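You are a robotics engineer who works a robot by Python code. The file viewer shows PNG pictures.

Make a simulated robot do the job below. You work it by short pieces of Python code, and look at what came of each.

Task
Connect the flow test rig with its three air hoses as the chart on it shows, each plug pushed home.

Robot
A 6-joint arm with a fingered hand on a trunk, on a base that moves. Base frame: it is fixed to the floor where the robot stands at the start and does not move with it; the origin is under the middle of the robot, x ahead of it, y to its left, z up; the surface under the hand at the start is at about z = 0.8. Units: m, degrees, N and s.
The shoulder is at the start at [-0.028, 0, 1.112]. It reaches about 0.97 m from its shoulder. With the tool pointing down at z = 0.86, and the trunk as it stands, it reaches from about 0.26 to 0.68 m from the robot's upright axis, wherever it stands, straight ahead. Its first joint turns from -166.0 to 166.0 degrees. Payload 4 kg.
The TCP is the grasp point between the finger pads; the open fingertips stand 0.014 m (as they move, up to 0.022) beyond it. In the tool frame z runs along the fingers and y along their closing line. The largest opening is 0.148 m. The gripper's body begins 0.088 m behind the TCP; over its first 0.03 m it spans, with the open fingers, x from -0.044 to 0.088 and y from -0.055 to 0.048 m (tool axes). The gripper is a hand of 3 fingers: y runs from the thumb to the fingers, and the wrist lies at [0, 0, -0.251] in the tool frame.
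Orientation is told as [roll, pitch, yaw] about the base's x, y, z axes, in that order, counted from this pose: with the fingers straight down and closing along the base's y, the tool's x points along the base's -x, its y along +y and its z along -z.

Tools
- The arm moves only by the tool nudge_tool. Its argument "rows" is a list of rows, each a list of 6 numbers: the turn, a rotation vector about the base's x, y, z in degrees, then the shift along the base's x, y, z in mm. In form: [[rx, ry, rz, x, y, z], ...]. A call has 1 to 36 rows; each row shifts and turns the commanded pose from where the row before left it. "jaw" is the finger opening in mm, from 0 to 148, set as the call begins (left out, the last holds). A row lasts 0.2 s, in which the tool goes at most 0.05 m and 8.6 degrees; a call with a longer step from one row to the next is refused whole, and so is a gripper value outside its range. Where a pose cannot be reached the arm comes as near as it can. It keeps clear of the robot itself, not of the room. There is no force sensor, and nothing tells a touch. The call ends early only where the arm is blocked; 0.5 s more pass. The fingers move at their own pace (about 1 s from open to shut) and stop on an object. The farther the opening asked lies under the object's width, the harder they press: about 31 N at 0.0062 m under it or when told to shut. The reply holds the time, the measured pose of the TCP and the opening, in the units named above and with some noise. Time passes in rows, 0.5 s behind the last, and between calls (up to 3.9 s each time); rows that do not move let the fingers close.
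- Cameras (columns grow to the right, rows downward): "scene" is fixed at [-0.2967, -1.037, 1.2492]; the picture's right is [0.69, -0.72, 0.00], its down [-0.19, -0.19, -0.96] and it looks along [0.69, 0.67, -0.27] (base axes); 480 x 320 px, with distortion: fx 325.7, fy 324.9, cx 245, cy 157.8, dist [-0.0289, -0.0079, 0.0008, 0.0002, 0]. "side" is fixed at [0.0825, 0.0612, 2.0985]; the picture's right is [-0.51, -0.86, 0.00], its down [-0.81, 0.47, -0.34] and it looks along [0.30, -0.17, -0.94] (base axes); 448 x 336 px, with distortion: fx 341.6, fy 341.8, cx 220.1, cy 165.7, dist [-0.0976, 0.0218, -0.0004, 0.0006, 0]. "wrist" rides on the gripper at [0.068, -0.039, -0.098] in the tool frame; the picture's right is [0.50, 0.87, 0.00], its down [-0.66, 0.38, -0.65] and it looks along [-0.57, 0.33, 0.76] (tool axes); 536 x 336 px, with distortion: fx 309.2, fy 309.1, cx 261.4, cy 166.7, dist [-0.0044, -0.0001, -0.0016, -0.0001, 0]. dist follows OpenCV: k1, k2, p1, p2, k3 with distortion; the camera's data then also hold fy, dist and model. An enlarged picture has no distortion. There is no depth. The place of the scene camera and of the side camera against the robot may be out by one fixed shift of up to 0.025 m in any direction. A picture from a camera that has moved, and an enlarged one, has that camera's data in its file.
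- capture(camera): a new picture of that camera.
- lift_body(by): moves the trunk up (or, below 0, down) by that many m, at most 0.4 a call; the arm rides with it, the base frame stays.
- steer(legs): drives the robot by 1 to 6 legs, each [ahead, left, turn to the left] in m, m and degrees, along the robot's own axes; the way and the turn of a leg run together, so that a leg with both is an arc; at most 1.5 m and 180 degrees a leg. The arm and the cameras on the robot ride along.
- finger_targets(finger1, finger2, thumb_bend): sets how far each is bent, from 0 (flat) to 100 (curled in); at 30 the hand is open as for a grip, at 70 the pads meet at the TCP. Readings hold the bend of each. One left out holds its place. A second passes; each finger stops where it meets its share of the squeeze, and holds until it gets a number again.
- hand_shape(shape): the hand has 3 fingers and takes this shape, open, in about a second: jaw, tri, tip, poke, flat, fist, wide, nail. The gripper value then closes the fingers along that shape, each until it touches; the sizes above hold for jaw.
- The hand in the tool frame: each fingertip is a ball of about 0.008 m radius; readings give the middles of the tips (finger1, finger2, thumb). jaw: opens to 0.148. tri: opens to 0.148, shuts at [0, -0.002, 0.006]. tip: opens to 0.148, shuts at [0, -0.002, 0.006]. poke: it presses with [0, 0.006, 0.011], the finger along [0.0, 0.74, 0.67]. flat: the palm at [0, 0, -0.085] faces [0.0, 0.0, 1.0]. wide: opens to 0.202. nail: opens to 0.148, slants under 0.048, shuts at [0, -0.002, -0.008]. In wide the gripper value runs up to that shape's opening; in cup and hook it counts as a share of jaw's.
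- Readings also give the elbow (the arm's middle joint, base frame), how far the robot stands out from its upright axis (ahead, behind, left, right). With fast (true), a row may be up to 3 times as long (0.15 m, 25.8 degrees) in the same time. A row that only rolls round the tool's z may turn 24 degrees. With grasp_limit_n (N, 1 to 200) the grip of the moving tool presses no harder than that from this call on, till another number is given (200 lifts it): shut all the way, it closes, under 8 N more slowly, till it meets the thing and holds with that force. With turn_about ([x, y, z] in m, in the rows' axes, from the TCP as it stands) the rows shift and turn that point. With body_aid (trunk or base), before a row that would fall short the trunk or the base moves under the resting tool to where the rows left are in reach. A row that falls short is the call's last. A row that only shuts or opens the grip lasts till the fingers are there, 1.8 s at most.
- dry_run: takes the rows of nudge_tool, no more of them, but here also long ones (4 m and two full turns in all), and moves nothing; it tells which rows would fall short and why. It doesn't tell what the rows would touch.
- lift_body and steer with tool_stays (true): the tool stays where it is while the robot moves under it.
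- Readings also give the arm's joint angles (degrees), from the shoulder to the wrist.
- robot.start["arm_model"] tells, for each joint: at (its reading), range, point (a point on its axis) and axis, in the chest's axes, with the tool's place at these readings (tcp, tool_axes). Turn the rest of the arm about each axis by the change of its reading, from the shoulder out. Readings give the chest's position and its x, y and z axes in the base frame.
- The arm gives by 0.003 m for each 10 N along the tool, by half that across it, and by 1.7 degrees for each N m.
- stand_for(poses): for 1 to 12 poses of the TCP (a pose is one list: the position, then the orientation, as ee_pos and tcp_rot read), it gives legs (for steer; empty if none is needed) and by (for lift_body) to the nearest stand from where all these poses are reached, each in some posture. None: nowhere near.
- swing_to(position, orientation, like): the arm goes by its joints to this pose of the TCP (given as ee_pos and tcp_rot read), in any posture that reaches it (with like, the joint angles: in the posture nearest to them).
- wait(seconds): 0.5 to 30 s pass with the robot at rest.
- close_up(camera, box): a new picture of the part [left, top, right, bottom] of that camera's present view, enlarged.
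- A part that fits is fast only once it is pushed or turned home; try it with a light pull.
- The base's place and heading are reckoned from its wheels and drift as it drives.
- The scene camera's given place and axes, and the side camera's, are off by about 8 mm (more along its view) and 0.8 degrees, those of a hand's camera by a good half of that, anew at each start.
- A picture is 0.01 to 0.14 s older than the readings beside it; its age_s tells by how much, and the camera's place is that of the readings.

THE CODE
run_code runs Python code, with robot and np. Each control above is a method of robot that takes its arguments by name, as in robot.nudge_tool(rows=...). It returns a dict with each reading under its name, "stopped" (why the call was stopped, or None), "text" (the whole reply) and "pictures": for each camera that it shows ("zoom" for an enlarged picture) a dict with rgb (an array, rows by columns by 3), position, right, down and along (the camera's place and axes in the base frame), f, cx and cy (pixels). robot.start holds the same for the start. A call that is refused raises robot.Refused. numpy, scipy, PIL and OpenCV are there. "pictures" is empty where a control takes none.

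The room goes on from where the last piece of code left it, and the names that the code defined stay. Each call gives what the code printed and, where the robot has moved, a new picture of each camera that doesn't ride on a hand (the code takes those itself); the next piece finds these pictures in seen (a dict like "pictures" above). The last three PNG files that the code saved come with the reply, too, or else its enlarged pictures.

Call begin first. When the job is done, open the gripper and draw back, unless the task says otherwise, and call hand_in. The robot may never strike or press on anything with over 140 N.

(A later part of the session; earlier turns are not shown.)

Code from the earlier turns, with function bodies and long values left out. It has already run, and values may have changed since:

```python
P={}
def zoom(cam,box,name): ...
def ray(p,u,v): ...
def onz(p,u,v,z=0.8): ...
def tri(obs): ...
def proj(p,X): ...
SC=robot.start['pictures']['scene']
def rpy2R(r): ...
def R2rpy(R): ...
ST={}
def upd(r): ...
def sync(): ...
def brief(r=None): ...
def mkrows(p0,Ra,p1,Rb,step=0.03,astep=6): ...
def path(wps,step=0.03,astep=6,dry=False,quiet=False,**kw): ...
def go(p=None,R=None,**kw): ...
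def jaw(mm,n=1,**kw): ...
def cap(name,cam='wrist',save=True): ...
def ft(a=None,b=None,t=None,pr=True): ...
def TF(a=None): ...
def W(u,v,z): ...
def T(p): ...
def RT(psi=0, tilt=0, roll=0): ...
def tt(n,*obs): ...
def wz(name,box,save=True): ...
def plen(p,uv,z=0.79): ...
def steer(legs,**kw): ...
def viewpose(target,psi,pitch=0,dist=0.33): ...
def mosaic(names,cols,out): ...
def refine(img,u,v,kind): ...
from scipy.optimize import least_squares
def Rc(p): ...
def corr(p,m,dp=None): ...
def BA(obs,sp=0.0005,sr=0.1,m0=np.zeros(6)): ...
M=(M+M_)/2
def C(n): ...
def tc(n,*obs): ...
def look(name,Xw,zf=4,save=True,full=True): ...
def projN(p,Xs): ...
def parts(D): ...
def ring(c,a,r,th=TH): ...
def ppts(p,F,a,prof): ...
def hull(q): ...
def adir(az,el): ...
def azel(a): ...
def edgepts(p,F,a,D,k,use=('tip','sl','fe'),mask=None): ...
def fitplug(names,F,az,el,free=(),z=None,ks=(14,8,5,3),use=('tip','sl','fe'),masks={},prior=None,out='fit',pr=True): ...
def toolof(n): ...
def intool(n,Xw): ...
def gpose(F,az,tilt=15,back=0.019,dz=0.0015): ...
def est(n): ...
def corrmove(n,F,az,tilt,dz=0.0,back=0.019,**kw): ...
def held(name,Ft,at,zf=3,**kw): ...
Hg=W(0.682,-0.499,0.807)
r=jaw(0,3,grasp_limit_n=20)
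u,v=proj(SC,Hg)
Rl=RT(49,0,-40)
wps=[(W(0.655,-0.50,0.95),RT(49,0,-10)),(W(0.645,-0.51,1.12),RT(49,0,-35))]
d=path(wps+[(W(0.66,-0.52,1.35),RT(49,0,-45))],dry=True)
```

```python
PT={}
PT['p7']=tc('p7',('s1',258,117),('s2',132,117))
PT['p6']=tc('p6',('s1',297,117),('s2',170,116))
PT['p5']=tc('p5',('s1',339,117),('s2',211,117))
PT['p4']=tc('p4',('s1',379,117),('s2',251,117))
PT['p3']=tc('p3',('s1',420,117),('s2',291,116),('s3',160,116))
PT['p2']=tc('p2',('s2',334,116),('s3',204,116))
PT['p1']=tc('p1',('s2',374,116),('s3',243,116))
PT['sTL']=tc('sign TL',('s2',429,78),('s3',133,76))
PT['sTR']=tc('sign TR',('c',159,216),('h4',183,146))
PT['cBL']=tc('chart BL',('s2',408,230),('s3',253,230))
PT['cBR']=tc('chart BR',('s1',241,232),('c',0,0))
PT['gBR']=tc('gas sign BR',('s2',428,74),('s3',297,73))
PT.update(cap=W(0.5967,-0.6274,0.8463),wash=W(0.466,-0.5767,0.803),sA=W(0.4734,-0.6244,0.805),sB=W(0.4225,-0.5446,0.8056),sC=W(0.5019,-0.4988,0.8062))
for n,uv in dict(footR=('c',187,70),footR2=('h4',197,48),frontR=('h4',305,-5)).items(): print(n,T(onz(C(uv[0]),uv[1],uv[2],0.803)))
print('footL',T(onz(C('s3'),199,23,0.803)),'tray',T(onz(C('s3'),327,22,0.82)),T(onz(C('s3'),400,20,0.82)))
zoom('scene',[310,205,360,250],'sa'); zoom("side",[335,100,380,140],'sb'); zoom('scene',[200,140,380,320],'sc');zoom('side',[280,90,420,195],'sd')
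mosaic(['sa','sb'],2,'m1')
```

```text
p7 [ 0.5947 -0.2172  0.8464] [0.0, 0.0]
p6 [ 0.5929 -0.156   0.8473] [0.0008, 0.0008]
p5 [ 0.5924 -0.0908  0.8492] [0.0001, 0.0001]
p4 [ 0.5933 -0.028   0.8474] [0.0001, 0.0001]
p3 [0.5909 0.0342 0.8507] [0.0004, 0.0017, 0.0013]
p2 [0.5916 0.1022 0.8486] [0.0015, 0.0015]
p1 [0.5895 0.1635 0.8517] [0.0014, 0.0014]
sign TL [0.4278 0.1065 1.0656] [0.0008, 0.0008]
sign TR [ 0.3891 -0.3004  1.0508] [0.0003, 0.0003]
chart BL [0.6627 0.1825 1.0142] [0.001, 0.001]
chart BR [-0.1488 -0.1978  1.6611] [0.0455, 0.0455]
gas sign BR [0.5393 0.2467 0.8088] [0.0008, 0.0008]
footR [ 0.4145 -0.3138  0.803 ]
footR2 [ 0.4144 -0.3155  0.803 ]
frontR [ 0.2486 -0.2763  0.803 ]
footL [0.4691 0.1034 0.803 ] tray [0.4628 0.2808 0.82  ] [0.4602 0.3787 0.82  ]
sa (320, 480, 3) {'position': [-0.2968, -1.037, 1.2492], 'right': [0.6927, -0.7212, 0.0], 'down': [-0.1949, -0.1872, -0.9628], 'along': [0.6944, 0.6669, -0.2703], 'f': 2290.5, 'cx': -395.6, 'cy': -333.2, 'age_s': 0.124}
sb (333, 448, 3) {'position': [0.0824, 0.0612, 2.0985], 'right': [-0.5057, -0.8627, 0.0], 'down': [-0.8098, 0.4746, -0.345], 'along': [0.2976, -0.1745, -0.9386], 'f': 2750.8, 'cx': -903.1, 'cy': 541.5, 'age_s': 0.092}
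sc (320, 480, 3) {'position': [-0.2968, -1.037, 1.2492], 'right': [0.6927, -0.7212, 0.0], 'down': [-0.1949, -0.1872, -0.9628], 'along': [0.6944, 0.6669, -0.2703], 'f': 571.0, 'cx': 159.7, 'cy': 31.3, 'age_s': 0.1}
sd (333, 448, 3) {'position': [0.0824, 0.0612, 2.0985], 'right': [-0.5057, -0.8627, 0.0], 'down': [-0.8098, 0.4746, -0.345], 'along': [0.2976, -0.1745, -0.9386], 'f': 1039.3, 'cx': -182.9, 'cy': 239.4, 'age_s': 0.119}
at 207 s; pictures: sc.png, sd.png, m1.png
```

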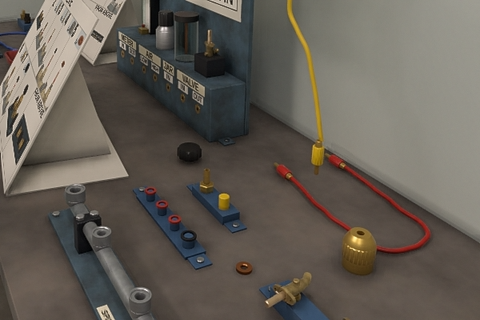

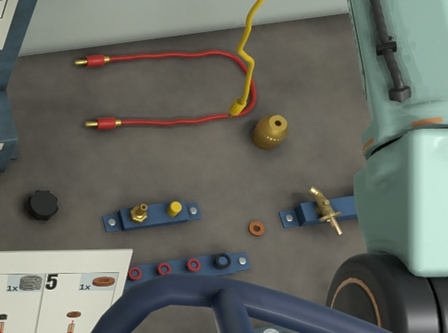

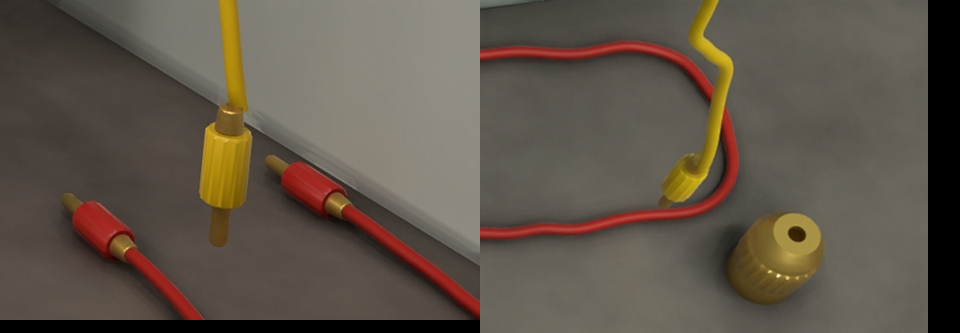

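```python
def calfix(ob):
    def res(m): return np.r_[np.concatenate([(proj(corr(P[n],m),PT[k])-(u,v))*np.linalg.norm(PT[k]-P[n]['position'])/P[n]['f']/0.002 for n,k,u,v in ob]),m[:3]/0.02,m[3:]/0.015]
    s=least_squares(res,np.zeros(6),loss='soft_l1',x_scale=0.01); print(s.x[:3]*1000,np.degrees(s.x[3:]),(s.fun[:-6]*2).round(1)); return s.x
pa={'p7':((349,241),(242,264)),'p6':((310,246),(225,251)),'p5':((270,251),(210,241)),'p4':((229,257),(195,230)),'p3':((188,263),(180,221)),'p2':((146,268),(168,211)),'p1':((105,274),(158,202))}
MS=calfix([('sd','cap',278,123),('sd','wash',257,228),('sd','sA',289,218),('sd','sB',241,261),('sd','sC',193,211),('z4','sTR',409,66),('z4','sTL',32,71)]+[('a',k,*v[0]) for k,v in pa.items()])
MC=calfix([('sc','cap',360,233),('sc','wash',244,267),('sc','sB',200,260),('sc','sC',236,226),('z5','sTR',272,70)]+[('b',k,*v[1]) for k,v in pa.items()])
def C(n):
    p=P[n]; pos=np.array(p['position'])
    if pos[2]>2: return corr(p,MS)
    if np.linalg.norm(pos-SC['position'])<0.01: return corr(p,MC)
    return corr(p,M)
Bt=tc('B tip',('sa',218,246),('sb',662-480,205)); tc('B fer',('sa',232,106),('sb',697-480,160)); print(T(ST['p']))
```

```text
[-11.2524  -6.3497   5.4644] [ 0.0953  0.8299 -0.365 ] [-0.9 -0.7 -1.5  0.9  0.1  0.6  2.7  0.7  0.7 -0.6 -8.7 -3.9  0.2  3.
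  0.9 -0.6  1.7  0.6 -0.5  0.8  0.2 -0.5  1.8 -0.9 -1.7  0.2 -0.4 -0.3]
[24.7252  6.9545 16.2987] [ 1.5099 -0.193   0.4321] [ 4.6 -2.5 -0.8  1.4 -2.8  0.3 -1.4 -3.   5.2  3.9  2.1  3.   0.5  3.3
 -2.5 -1.9 -0.4  0.6  1.4 -3.2  0.5 -0.2 -2.8 -0.4]
B tip [ 0.5979 -0.5417  0.8798] [0.0079, 0.0079]
B fer [ 0.5993 -0.5407  0.9272] [0.0065, 0.0065]
[ 0.649  -0.501   1.3311]
at 207 s; pictures: none, as the robot has not moved
```

```python
wps=[(W(0.60,-0.47,1.37),RT(60,0,-45)),(W(0.52,-0.43,1.37),RT(100,0,-40)),(W(0.49,-0.40,1.37),RT(135,0,-35))]
d=path(wps,dry=True)
assert 'every row' in d['text']
path(wps,step=0.008,astep=2.5); upd(robot.wait(seconds=3)); print(ST['r']['fingertips'],ST['r']['joints allow a turn about the tool\'s z of'] if 'joints allow a turn about the tool\'s z of' in ST['r'] else '')
zoom('scene',[150,0,400,300],'sa'); zoom("side",[250,60,400,200],'sb'); cap('g5',save=False)
mosaic(['sa','sb','g5'],2,'m1')
```

```text
every row is in reach
fingertips at the last pose, as now bent (base frame): [[0.296, -0.55, 1.361], [0.311, -0.544, 1.371], [0.31, -0.561, 1.365]]
t 221.1 p [0.3026, -0.5541, 1.3721] rot [0.1, -35.2, 22.7] w 0.0003 J [32.4, -2.9, 0.0, 76.3, 38.4, 89.6, -162.6] stop None
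[[0.0087, 0.0061, 0.0059], [-0.0078, 0.0055, 0.007], [-0.0003, -0.0085, 0.0068]] 
sa (320, 480, 3) {'position': [-0.2968, -1.037, 1.2492], 'right': [0.6927, -0.7212, 0.0], 'down': [-0.1949, -0.1872, -0.9628], 'along': [0.6944, 0.6669, -0.2703], 'f': 341.5, 'cx': 212.4, 'cy': 168.6, 'age_s': 0.117}
sb (333, 448, 3) {'position': [0.0824, 0.0612, 2.0985], 'right': [-0.5057, -0.8627, 0.0], 'down': [-0.8098, 0.4746, -0.345], 'along': [0.2976, -0.1745, -0.9386], 'f': 785.7, 'cx': -24.7, 'cy': 251.5, 'age_s': 0.102}
at 225 s; pictures: scene, side, sa.png, sb.png, m1.png
```

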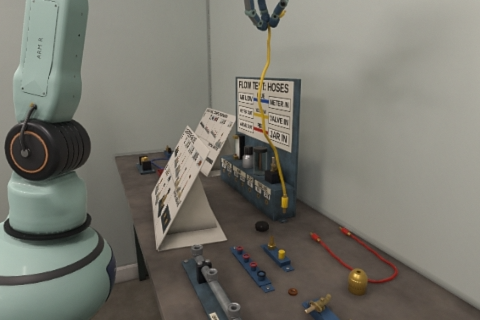

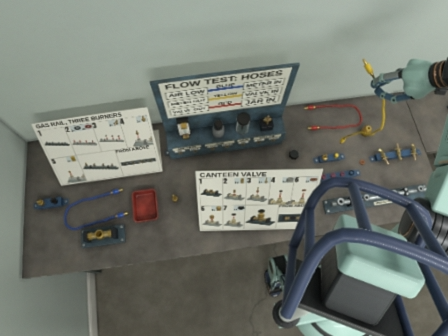

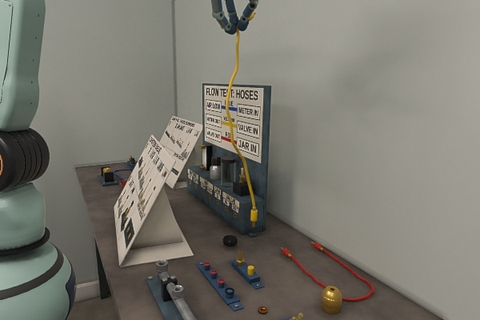

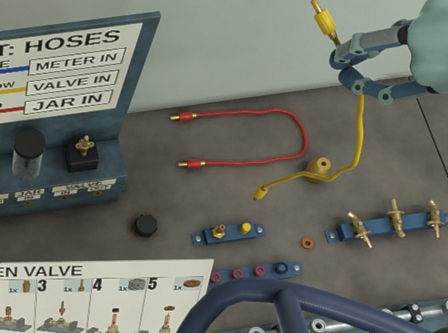

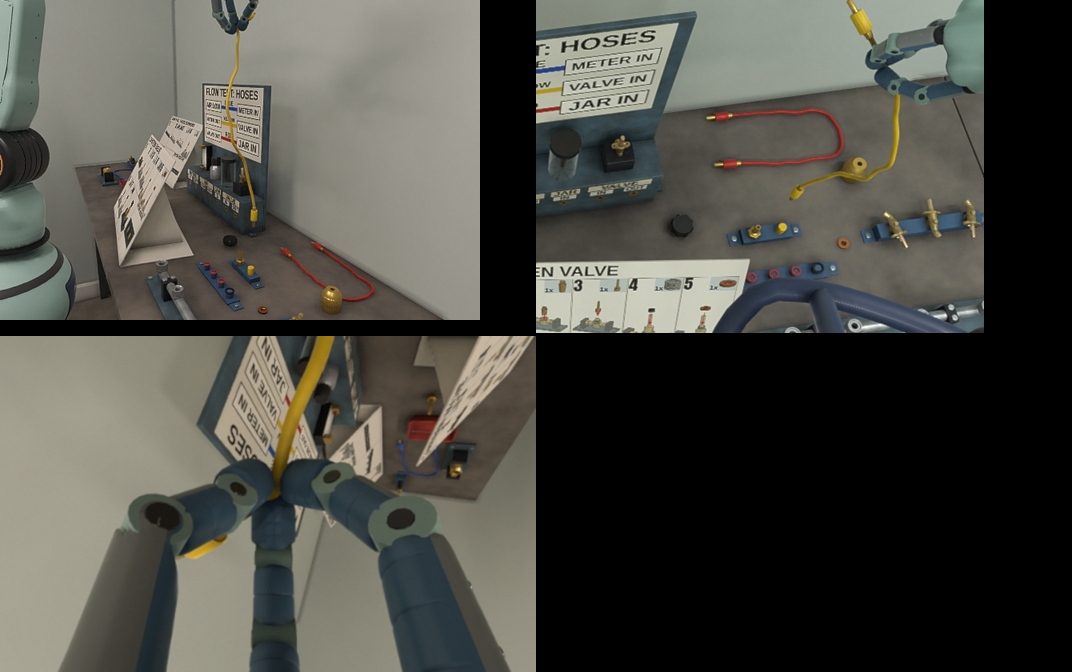

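```python
Bt=tc('B tip',('sa',253,229),('sb',254,199)); tc('bow',('sa',227,112),('sb',345,170)); tc('A tip',('sa',254,14),('sb',312,0)); print(T(ST['p']))
def trackB(col='y'):
    a=robot.capture(camera='scene')['pictures']['scene']; return a
for k in range(3):
    zoom('scene',[260,170,320,230],'t%d'%k); robot.wait(seconds=0.5)
mosaic(['t0','t1','t2'],3,'m1')
```

```text
B tip [ 0.5172 -0.4524  0.9158] [0.0017, 0.0017]
bow [ 0.4428 -0.4606  1.1801] [0.0023, 0.0023]
A tip [ 0.5612 -0.3614  1.3849] [0.0007, 0.0007]
[ 0.4881 -0.4006  1.3719]
t0 (320, 480, 3) {'position': [-0.2968, -1.037, 1.2492], 'right': [0.6927, -0.7212, 0.0], 'down': [-0.1949, -0.1872, -0.9628], 'along': [0.6944, 0.6669, -0.2703], 'f': 1728.3, 'cx': 0.7, 'cy': -65.1, 'age_s': 0.117}
t1 (320, 480, 3) {'position': [-0.2968, -1.037, 1.2492], 'right': [0.6927, -0.7212, 0.0], 'down': [-0.1949, -0.1872, -0.9628], 'along': [0.6944, 0.6669, -0.2703], 'f': 1728.3, 'cx': 0.7, 'cy': -65.1, 'age_s': 0.114}
t2 (320, 480, 3) {'position': [-0.2968, -1.037, 1.2492], 'right': [0.6927, -0.7212, 0.0], 'down': [-0.1949, -0.1872, -0.9628], 'along': [0.6944, 0.6669, -0.2703], 'f': 1728.3, 'cx': 0.7, 'cy': -65.1, 'age_s': 0.124}
at 227 s; pictures: scene, side, t1.png, t2.png, m1.png
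```

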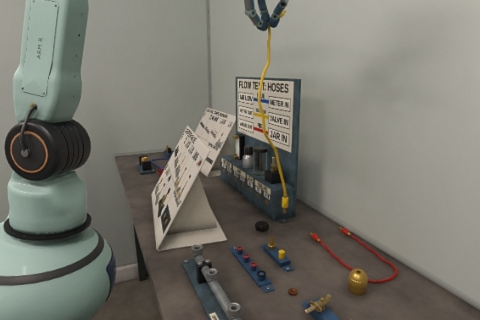

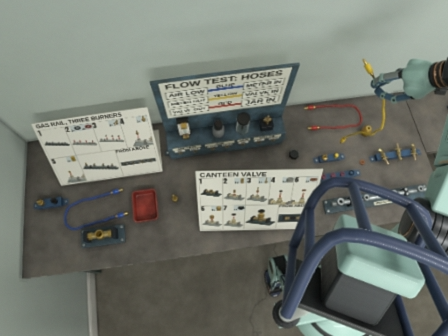

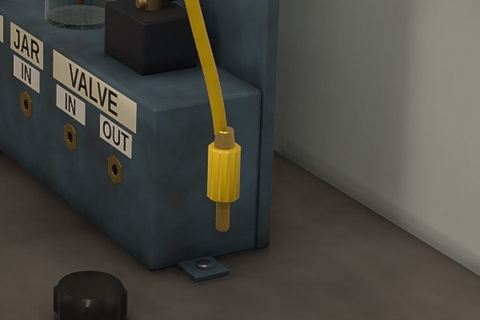

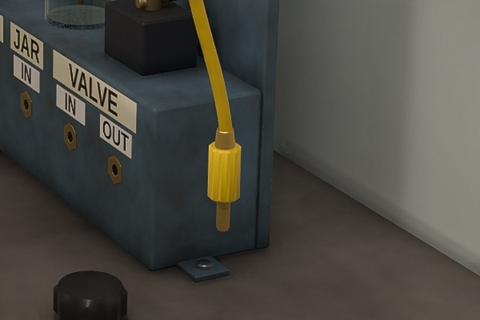

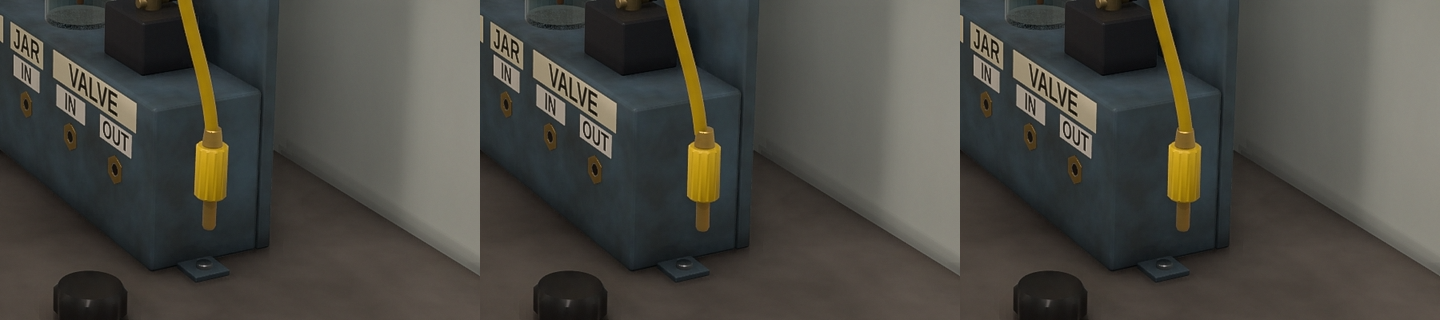

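```python
go(W(0.495,-0.18,1.35),None,step=0.008)
r=steer([[0,0.28,0]],tool_stays=True); upd(robot.wait(seconds=3))
zoom('scene',[150,0,400,300],'sa'); zoom("side",[190,60,340,200],'sb'); cap('g5',save=False)
mosaic(['sa','sb','g5'],2,'m1')
```

```text
t 233.0 p [0.3899, -0.3524, 1.3502] rot [0.2, -35.2, 22.7] w 0.0003 J [-7.2, -9.8, 0.0, 86.5, 21.1, 67.4, -130.4] stop None
t 239.3 p [0.3864, -0.3607, 1.3511] rot [0.1, -34.9, 22.3] w 0.0003 J [38.8, 3.1, 0.0, 72.8, 39.8, 91.7, -169.0] stop None
base [ 0.0463 -0.0505] 0.5 stands [0.472, 0.286, 0.358, 0.307] tcp [ 0.4934 -0.1897  1.3511]
sa (320, 480, 3) {'position': [-0.2968, -1.037, 1.2492], 'right': [0.6927, -0.7212, 0.0], 'down': [-0.1949, -0.1872, -0.9628], 'along': [0.6944, 0.6669, -0.2703], 'f': 341.5, 'cx': 212.4, 'cy': 168.6, 'age_s': 0.094}
sb (333, 448, 3) {'position': [0.0824, 0.0612, 2.0985], 'right': [-0.5057, -0.8627, 0.0], 'down': [-0.8098, 0.4746, -0.345], 'along': [0.2976, -0.1745, -0.9386], 'f': 797.4, 'cx': 116.6, 'cy': 251.5, 'age_s': 0.113}
at 243 s; pictures: scene, side, sa.png, sb.png, m1.png
```

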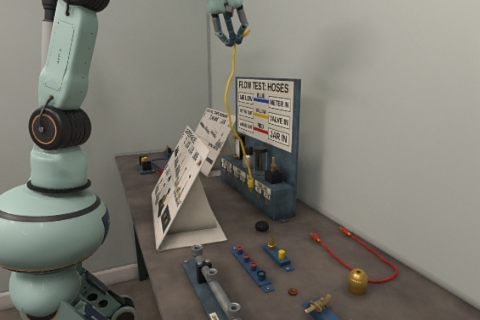

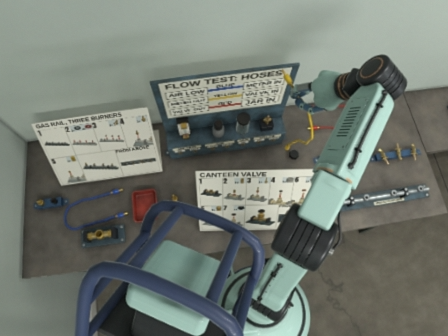

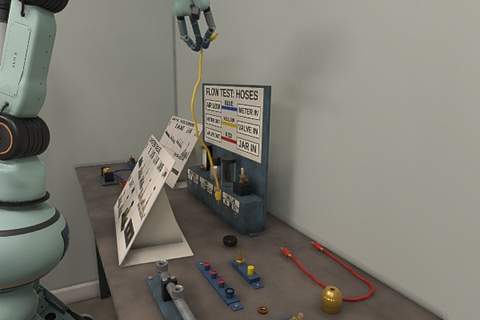

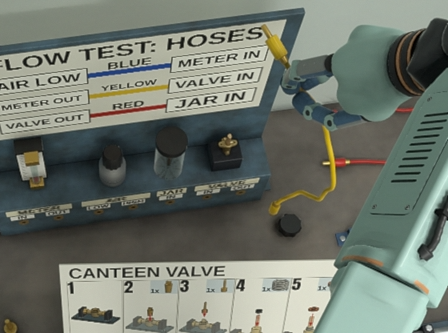

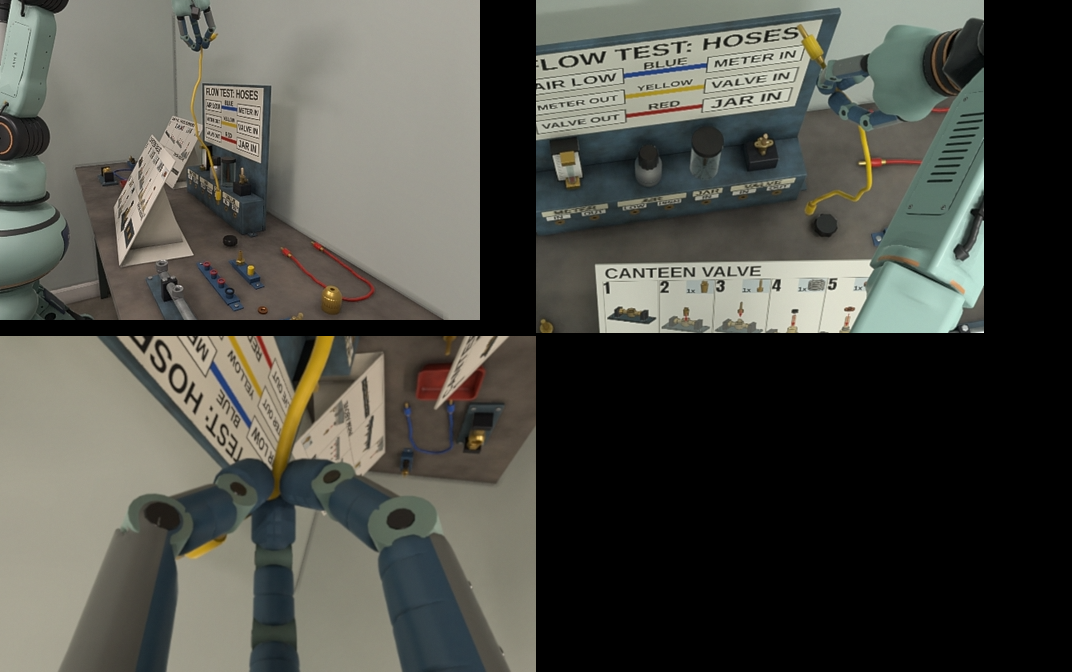

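```python
Bt=tc('B tip',('sa',218,208),('sb',271,216))
p0=T(ST['cp']); dz=Bt[2]-0.80
path([(W(p0[0]-0.005,p0[1],p0[2]-dz+0.004),None),(W(p0[0]-0.012,p0[1]+0.035,p0[2]-dz-0.008),None),(W(p0[0]-0.018,p0[1]+0.065,p0[2]-dz-0.05),None)],step=0.006)
upd(robot.wait(seconds=1))
zoom('scene',[170,60,330,250],'sa'); zoom("side",[200,80,320,180],'sb')
mosaic(['sa','sb'],2,'m1')
```

```text
B tip [ 0.5252 -0.245   0.8935] [0.0006, 0.0006]
t 244.5 p [0.3842, -0.3586, 1.3105] rot [0.4, -34.6, 21.9] w 0.0003 J [38.2, 1.7, 0.0, 81.1, 39.4, 86.0, -172.5] stop None
sa (320, 480, 3) {'position': [-0.2968, -1.037, 1.2492], 'right': [0.6927, -0.7212, 0.0], 'down': [-0.1949, -0.1872, -0.9628], 'along': [0.6944, 0.6669, -0.2703], 'f': 544.9, 'cx': 231.5, 'cy': 164.8, 'age_s': 0.097}
sb (333, 448, 3) {'position': [0.0824, 0.0612, 2.0985], 'right': [-0.5057, -0.8627, 0.0], 'down': [-0.8098, 0.4746, -0.345], 'along': [0.2976, -0.1745, -0.9386], 'f': 1123.0, 'cx': 90.8, 'cy': 285.3, 'age_s': 0.116}
at 246 s; pictures: scene, side, sa.png, sb.png, m1.png
```

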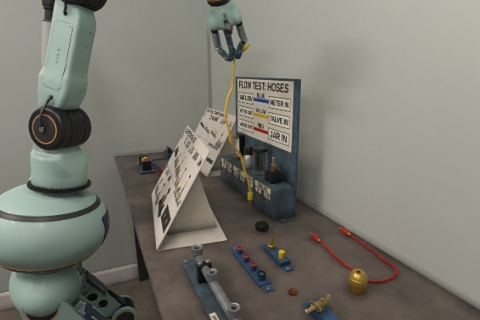

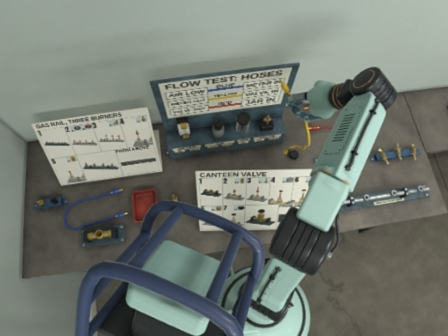

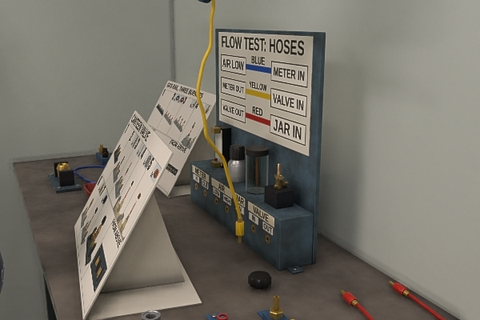

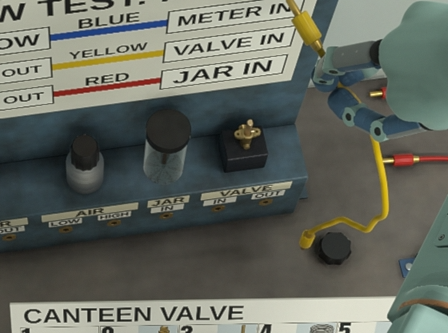

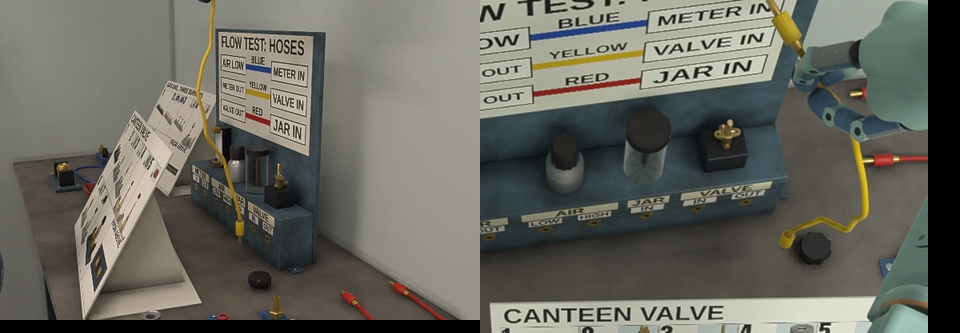

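```python
print(ST['r']['text'][:600])
def path(wps,step=0.03,astep=6,dry=False,quiet=False,**kw):
    p,R=ST['cp'],ST['cR']; rows=[]; ends=[]
    for w in wps:
        p1=np.array(w[0],float) if w[0] is not None else p; R1=w[1] if w[1] is not None else R
        rows+=mkrows(p,R,p1,R1,(9 if dry else step),(170 if dry else astep)); p,R=p1,R1
    if dry:
        r=robot.dry_run(rows=rows); print(r['text'].split('\n')[0]); return 'every row' in r['text']
    for i in range(0,len(rows),36):
        r=upd(robot.nudge_tool(rows=rows[i:i+36],**kw))
        ex=ST['cp']+np.array(rows[:i+36])[:,3:].sum(0)/1000
        first=r['text'].split('\n')[0]
        if r['stopped'] or np.linalg.norm(ex-ST['p'])>0.012 or not first.startswith('time'):
            print('SHORT',r['stopped'],'|',r['text'][:400],'| off',T(ex-ST['p'])); sync(); raise RuntimeError('move fell short')
    ST['cp'],ST['cR']=p,R
    if not quiet: print('t',r['time'],'T',T(ST['p']),'J',r['joint angles'])
    return r
sync()
go(ST['cp']+W(0.012,0.005,0),RT(115,0,-30),step=0.006,astep=1.5); upd(robot.wait(seconds=3))
zoom('scene',[170,60,330,250],'sa'); zoom("side",[200,80,320,180],'sb')
mosaic(['sa','sb'],2,'m1')
```

```text
time: 245.8
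ee_pos: [0.3842, -0.3584, 1.3106]
tcp_rot: [0.4, -34.6, 21.9]
gripper_width: 0.0003
shape: tip
bend: [68.0, 69.0, 70.0]
fingertips: [[0.0087, 0.0061, 0.0059], [-0.0077, 0.005, 0.0062], [-0.0003, -0.0085, 0.0068]]
joint angles: [38.2, 1.7, 0.0, 81.1, 39.4, 86.0, -172.5]
elbow: [0.0727, -0.1198, 1.4739]
trunk travel left (down, up): [-0.263, 0.054]
robot x, y, heading: [0.024, -0.0642, -21.5]
stands out: [0.47, 0.286, 0.359, 0.305]
chest position: [-0.0254, -0.0439, 1.1156]
chest axes: [[0.9199, -0.3647, -0.1443], [0.3686, 0.9296, 0.0], [0.1341, -0.0532, 0.9895]]
t 248.9 T [ 0.5036 -0.184   1.3116] J [32.0, -2.8, 0.0, 84.3, 30.1, 75.3, -149.2]
sa (320, 480, 3) {'position': [-0.2968, -1.037, 1.2492], 'right': [0.6927, -0.7212, 0.0], 'down': [-0.1949, -0.1872, -0.9628], 'along': [0.6944, 0.6669, -0.2703], 'f': 544.9, 'cx': 231.5, 'cy': 164.8, 'age_s': 0.118}
sb (333, 448, 3) {'position': [0.0824, 0.0612, 2.0985], 'right': [-0.5057, -0.8627, 0.0], 'down': [-0.8098, 0.4746, -0.345], 'along': [0.2976, -0.1745, -0.9386], 'f': 1123.0, 'cx': 90.8, 'cy': 285.3, 'age_s': 0.103}
at 252 s; pictures: scene, side, sa.png, sb.png, m1.png
```

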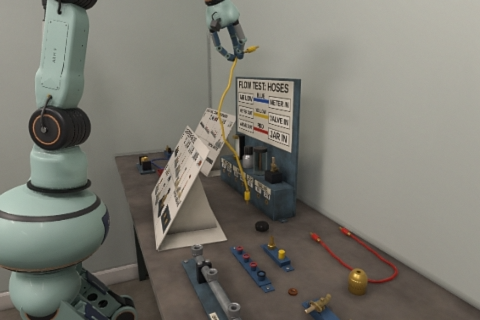

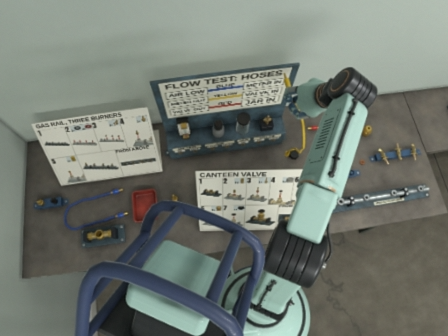

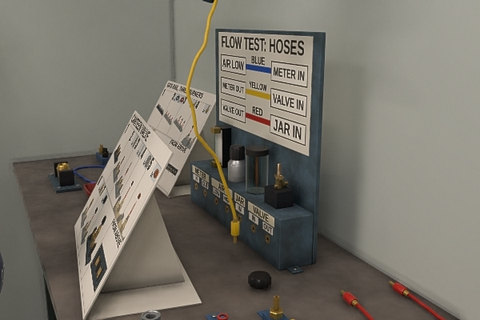

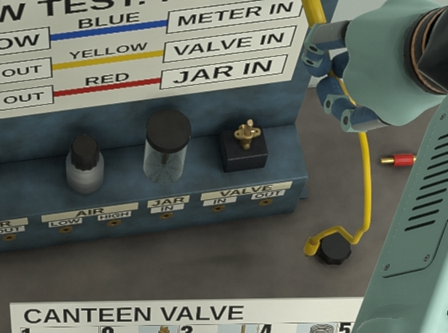

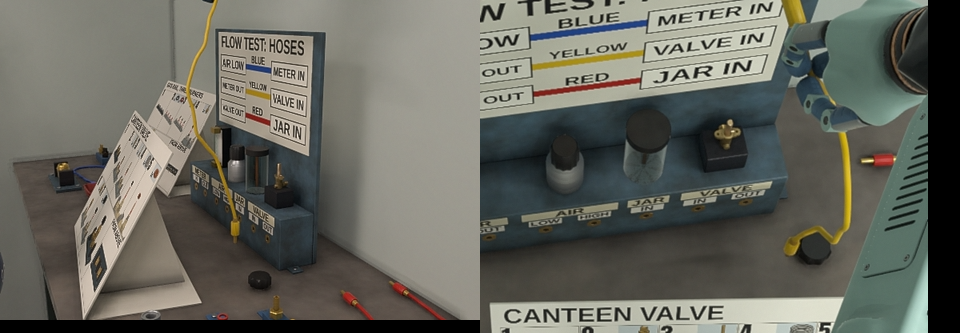

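```python
Bt=tc('B tip',('sa',235,244),('sb',306,255)); tc('bow',('sa',188,85),('sb',366,225))
p0=T(ST['cp']); dz=Bt[2]-0.80; du=0.52-T(Bt)[0]; dv=-0.24-T(Bt)[1]; p0+=[du,dv,0]; print(du,dv,dz)
wps=[(W(p0[0],p0[1],p0[2]-dz+0.004),None),(W(p0[0]-0.004,p0[1]+0.04,p0[2]-dz-0.008),None),(W(p0[0]-0.008,p0[1]+0.075,p0[2]-dz-0.05),None)]
assert path(wps,dry=True)
path(wps,step=0.006)
upd(robot.wait(seconds=1))
zoom('scene',[170,70,330,250],'sa'); zoom("side",[200,80,320,180],'sb')
mosaic(['sa','sb'],2,'m1')
```

```text
B tip [ 0.513  -0.2457  0.8644] [0.0004, 0.0004]
bow [ 0.4352 -0.2299  1.1462] [0.0039, 0.0039]
0.006956127777519194 0.005704130364099641 0.06435614708089477
every row is in reach
t 258.1 T [ 0.5022 -0.103   1.195 ] J [18.8, -7.3, 0.0, 107.8, 28.7, 52.3, -146.6]
sa (320, 480, 3) {'position': [-0.2968, -1.037, 1.2492], 'right': [0.6927, -0.7212, 0.0], 'down': [-0.1949, -0.1872, -0.9628], 'along': [0.6944, 0.6669, -0.2703], 'f': 575.3, 'cx': 231.0, 'cy': 156.1, 'age_s': 0.098}
sb (333, 448, 3) {'position': [0.0824, 0.0612, 2.0985], 'right': [-0.5057, -0.8627, 0.0], 'down': [-0.8098, 0.4746, -0.345], 'along': [0.2976, -0.1745, -0.9386], 'f': 1123.0, 'cx': 90.8, 'cy': 285.3, 'age_s': 0.116}
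at 260 s; pictures: scene, side, sa.png, sb.png, m1.png
```

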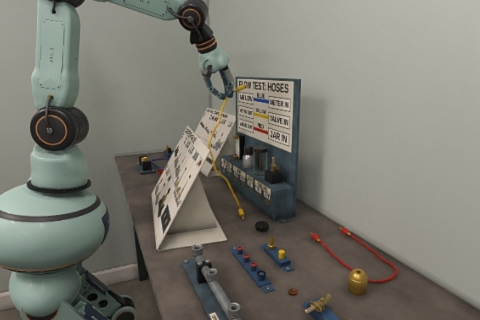

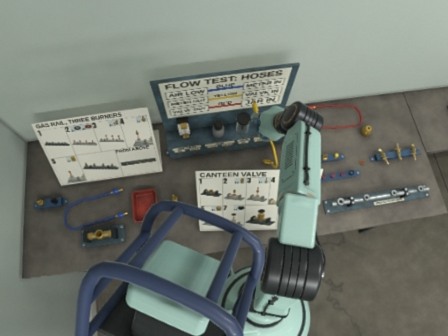

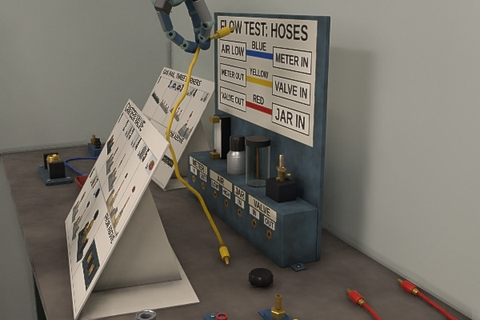

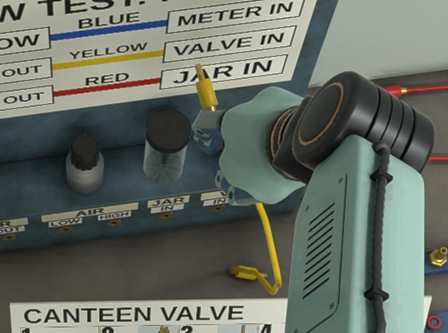

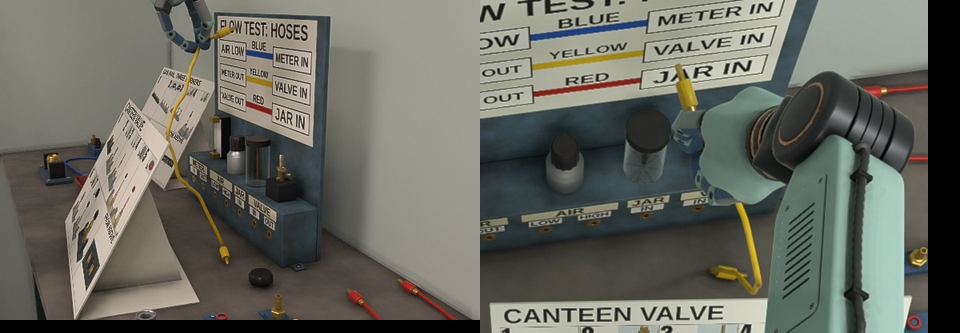

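```python
tc('B tip',('sa',227,265),('sb',230,269)); tc('B fer',('sa',222,243),('sb',257,275)); tc('bow',('sa',167,133),('sb',277,280))
zoom('scene',[215,185,265,230],'sa'); zoom("side",[250,135,295,175],'sb')
mosaic(['sa','sb'],2,'m1')
```

```text
B tip [ 0.5346 -0.1688  0.783 ] [0.0024, 0.0024]
B fer [ 0.5096 -0.1905  0.8365] [0.0039, 0.0039]
bow [ 0.427  -0.1622  1.0398] [0.0009, 0.0009]
sa (320, 480, 3) {'position': [-0.2968, -1.037, 1.2492], 'right': [0.6927, -0.7212, 0.0], 'down': [-0.1949, -0.1872, -0.9628], 'along': [0.6944, 0.6669, -0.2703], 'f': 2307.7, 'cx': 275.4, 'cy': -193.5, 'age_s': 0.098}
sb (333, 448, 3) {'position': [0.0824, 0.0612, 2.0985], 'right': [-0.5057, -0.8627, 0.0], 'down': [-0.8098, 0.4746, -0.345], 'along': [0.2976, -0.1745, -0.9386], 'f': 2829.6, 'cx': -211.9, 'cy': 255.0, 'age_s': 0.116}
at 260 s; pictures: sa.png, sb.png, m1.png
```

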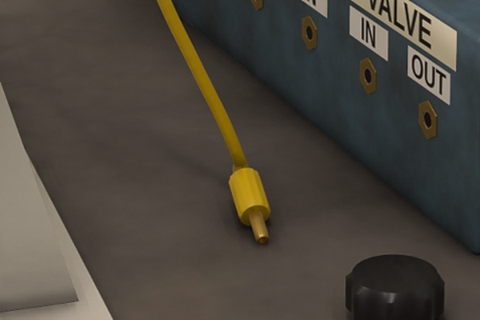

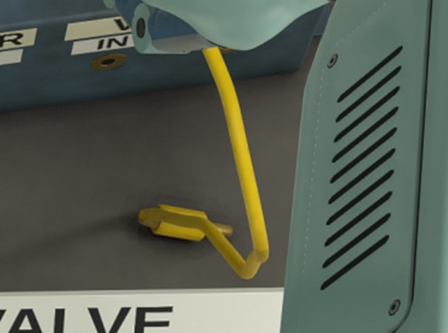

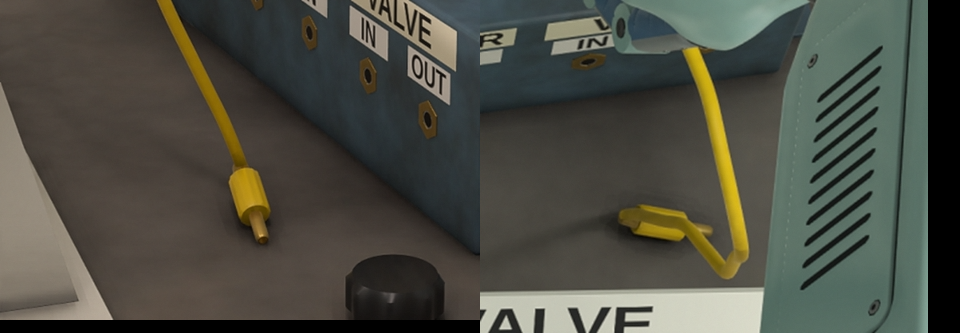

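```python
tc('B tip',('sa',263,241),('sb',233,232)); tc('B fer',('sa',238,166),('sb',141,217))
wps=[(W(0.52,0.0,1.13),RT(140,0,-20)),(W(0.52,0.08,1.03),RT(160,0,-10))]
wps2=[(W(0.512,0.125,0.93),RT(170,0,0)),(W(0.505,0.14,0.85),RT(170,0,0))]
assert path(wps+wps2,dry=True)
path(wps,step=0.01,astep=2.5)
upd(robot.wait(seconds=0.5))
zoom('scene',[150,70,310,250],'sa'); zoom("side",[150,80,300,190],'sb'); cap('g5',save=False)
mosaic(['sa','sb','g5'],2,'m1')
```

```text
B tip [ 0.5151 -0.2096  0.8035] [0.0012, 0.0012]
B fer [ 0.5233 -0.1631  0.8195] [0.0011, 0.0011]
every row is in reach
t 265.3 T [0.5208 0.0798 1.0302] J [-10.9, 15.5, 0.0, 100.4, 8.8, 51.0, -153.9]
sa (320, 480, 3) {'position': [-0.2968, -1.037, 1.2492], 'right': [0.6927, -0.7212, 0.0], 'down': [-0.1949, -0.1872, -0.9628], 'along': [0.6944, 0.6669, -0.2703], 'f': 574.7, 'cx': 266.6, 'cy': 156.1, 'age_s': 0.104}
sb (333, 448, 3) {'position': [0.0824, 0.0612, 2.0985], 'right': [-0.5057, -0.8627, 0.0], 'down': [-0.8098, 0.4746, -0.345], 'along': [0.2976, -0.1745, -0.9386], 'f': 1009.0, 'cx': 209.3, 'cy': 258.1, 'age_s': 0.123}
at 266 s; pictures: scene, side, sa.png, sb.png, m1.png
```

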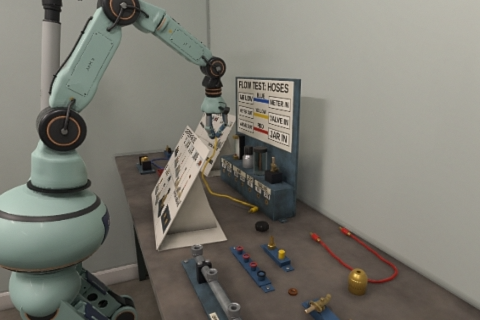

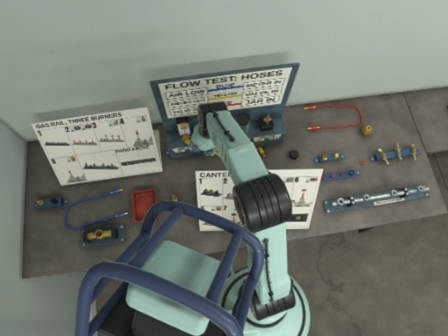

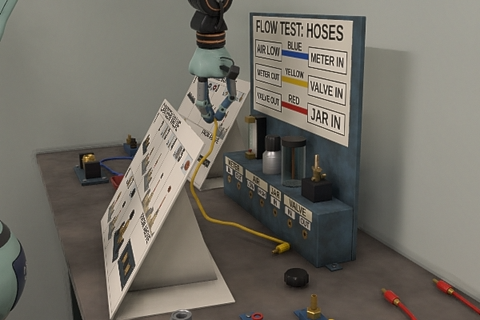

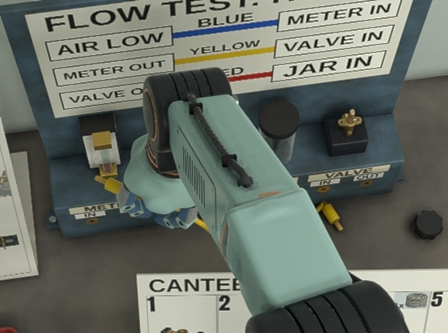

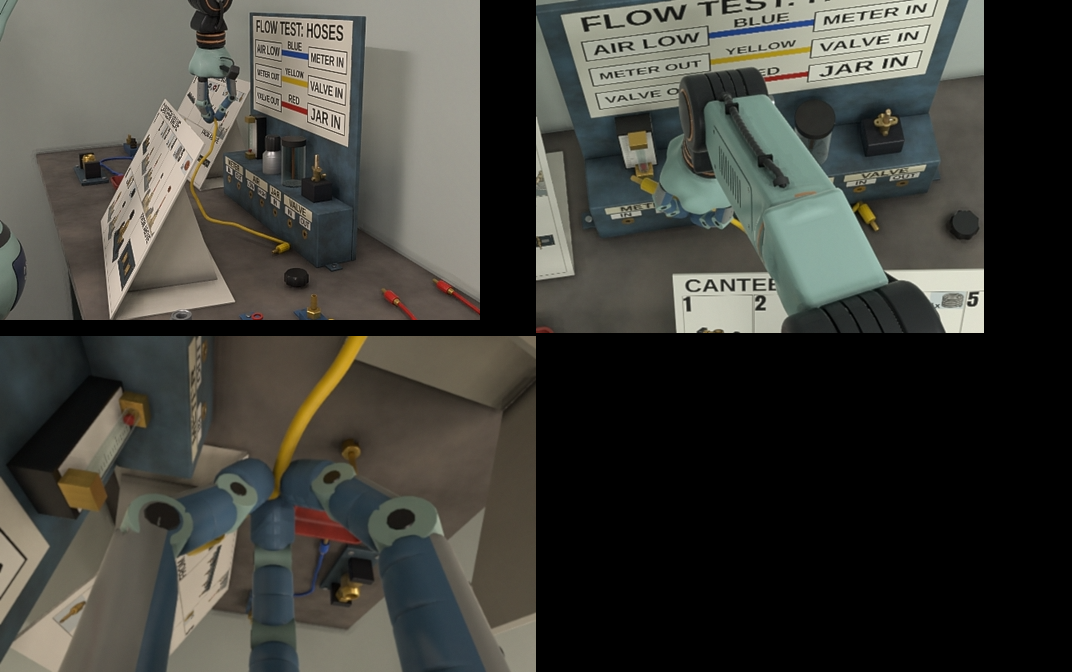

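```python
tc('B tip',('sa',272,253),('sb',343,231)); tc('B fer',('sa',289,243),('sb',321,203))
wps=[(W(0.50,0.11,1.06),RT(115,0,-10)),(W(0.485,0.16,1.02),RT(110,0,-10))]
assert path(wps,dry=True)
path(wps,step=0.008,astep=2.5)
upd(robot.wait(seconds=0.5))
zoom('scene',[150,90,310,240],'sa'); zoom("side",[150,90,300,190],'sb')
mosaic(['sa','sb'],2,'m1')
```

```text
B tip [ 0.5455 -0.1799  0.8076] [0.0009, 0.0009]
B fer [ 0.5907 -0.1573  0.8102] [0.0016, 0.0016]
every row is in reach
t 271.8 T [0.4851 0.1601 1.0198] J [-25.8, 13.2, 0.0, 106.8, -6.4, 42.7, -79.8]
sa (320, 480, 3) {'position': [-0.2968, -1.037, 1.2492], 'right': [0.6927, -0.7212, 0.0], 'down': [-0.1949, -0.1872, -0.9628], 'along': [0.6944, 0.6669, -0.2703], 'f': 690.3, 'cx': 272.0, 'cy': 144.7, 'age_s': 0.104}
sb (333, 448, 3) {'position': [0.0824, 0.0612, 2.0985], 'right': [-0.5057, -0.8627, 0.0], 'down': [-0.8098, 0.4746, -0.345], 'along': [0.2976, -0.1745, -0.9386], 'f': 1011.3, 'cx': 209.3, 'cy': 243.2, 'age_s': 0.123}
at 272 s; pictures: scene, side, sa.png, sb.png, m1.png
```

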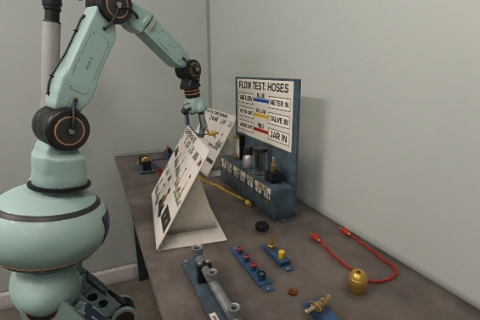

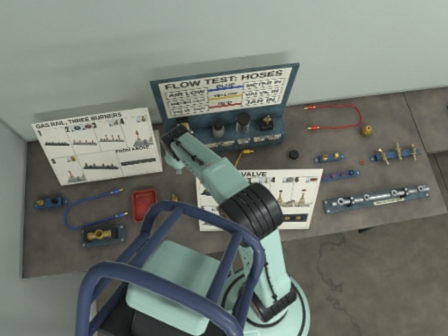

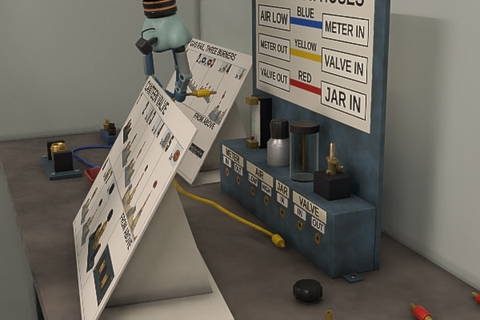

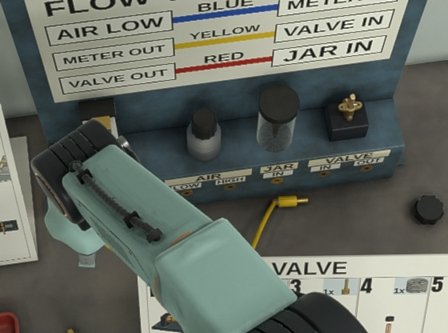

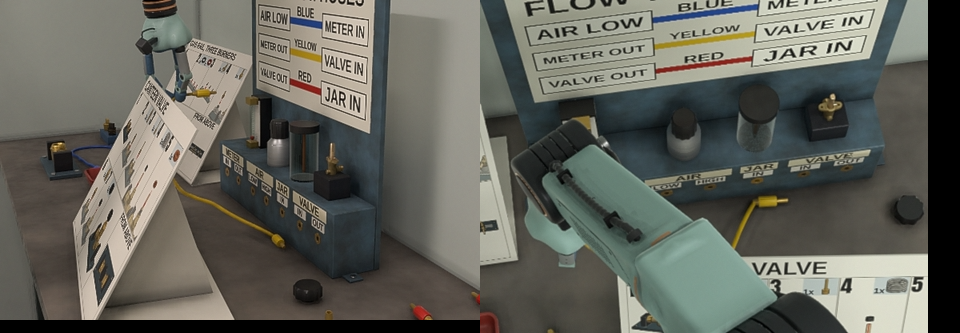

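```python
r=steer([[0,0.25,0]],tool_stays=True)
wps=[(W(0.49,0.175,0.97),RT(92,0,0))]
wps2=[(W(0.49,0.172,0.88),RT(92,0,0))]
assert path(wps+wps2,dry=True)
path(wps,step=0.01,astep=2.5)
upd(robot.wait(seconds=0.5))
zoom('scene',[150,90,310,240],'sa'); zoom("side",[120,90,280,210],'sb'); cap('g5',save=False)
mosaic(['sa','sb','g5'],2,'m1')
```

```text
t 277.7 p [0.5074, -0.0388, 1.0215] rot [0.0, -9.8, -2.5] w 0.0003 J [8.1, 7.8, 0.0, 114.0, 8.5, 41.7, -123.4] stop None
base [0.0462 0.1974] 0.10000000000000142 stands [0.472, 0.286, 0.359, 0.26] tcp [0.485  0.1541 1.0215]
every row is in reach
t 280.0 T [0.4906 0.1754 0.9706] J [2.8, 17.1, 0.0, 108.6, 0.6, 45.9, -95.3]
sa (320, 480, 3) {'position': [-0.2968, -1.037, 1.2492], 'right': [0.6927, -0.7212, 0.0], 'down': [-0.1949, -0.1872, -0.9628], 'along': [0.6944, 0.6669, -0.2703], 'f': 690.3, 'cx': 272.0, 'cy': 144.7, 'age_s': 0.105}
sb (333, 448, 3) {'position': [0.0824, 0.0612, 2.0985], 'right': [-0.5057, -0.8627, 0.0], 'down': [-0.8098, 0.4746, -0.345], 'along': [0.2976, -0.1745, -0.9386], 'f': 936.3, 'cx': 280.3, 'cy': 210.0, 'age_s': 0.123}
at 281 s; pictures: scene, side, sa.png, sb.png, m1.png
```

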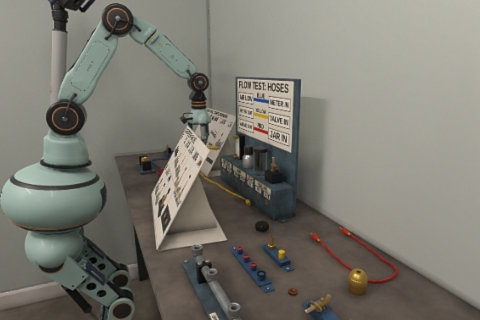

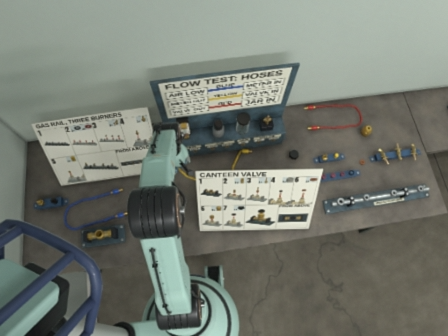

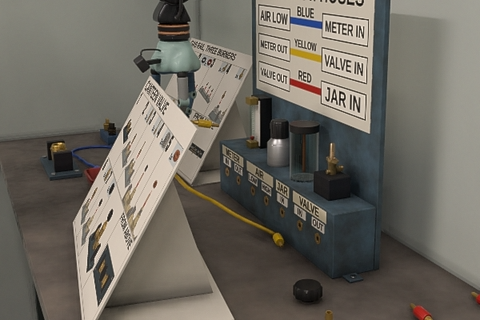

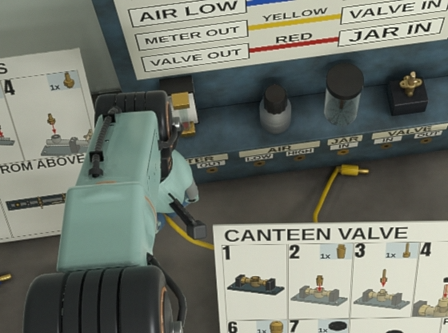

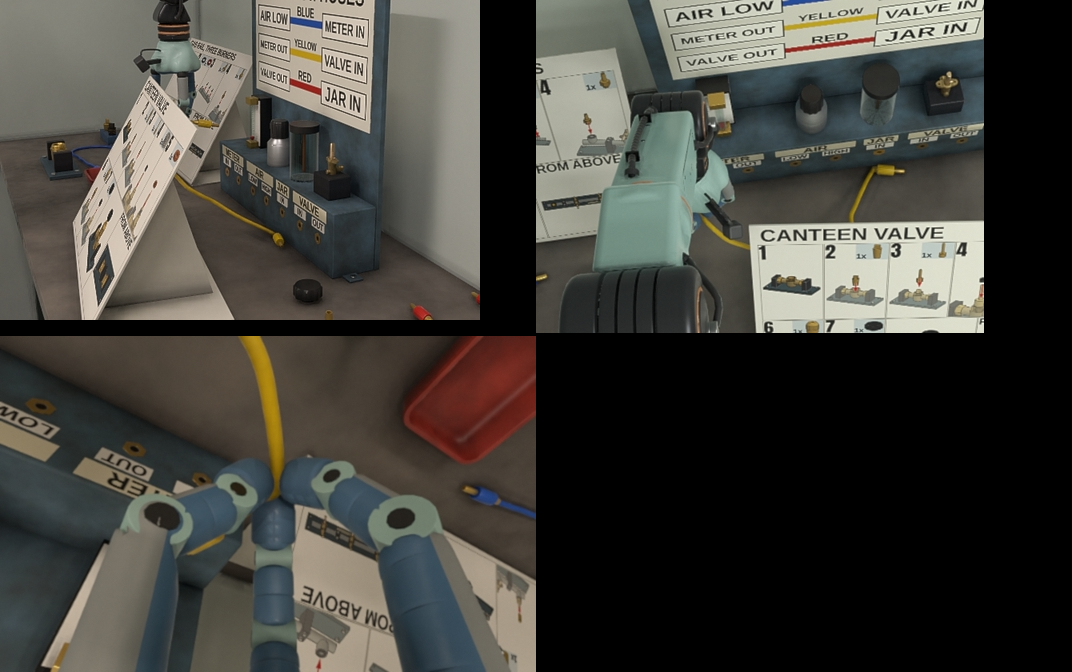

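```python
def onu(p,u,v,U):
    o,d=ray(p,u,v); n=W(1,0,0); return o+d*(U-o@n)/(d@n)
for k,uv in dict(p3=(41,70),p2=(134,113),p1=(205,143)).items(): print(k,T(onz(C('g5'),*uv,0.849)),T(PT[k]))
print('gas corner',T(onz(C('g5'),311,120,0.808)),T(PT['gBR']))
go(W(0.49,0.175,0.89),RT(92,0,0),step=0.01); upd(robot.wait(seconds=0.5))
zoom("side",[140,120,240,195],'sb'); cap('g6',save=False)
mosaic(['sb','g6'],2,'m1')
```

```text
p3 [0.5911 0.0353 0.849 ] [0.5909 0.0342 0.8507]
p2 [0.5905 0.1056 0.849 ] [0.5916 0.1022 0.8486]
p1 [0.5871 0.1682 0.849 ] [0.5895 0.1635 0.8517]
gas corner [0.5363 0.2529 0.808 ] [0.5393 0.2467 0.8088]
t 282.6 T [0.4911 0.1748 0.8888] J [2.7, 25.7, 0.0, 111.0, 0.8, 35.0, -95.4]
sb (333, 448, 3) {'position': [0.0824, 0.0612, 2.0985], 'right': [-0.5057, -0.8627, 0.0], 'down': [-0.8098, 0.4746, -0.345], 'along': [0.2976, -0.1745, -0.9386], 'f': 1506.0, 'cx': 357.9, 'cy': 202.8, 'age_s': 0.123}
at 283 s; pictures: scene, side, sb.png, m1.png
```

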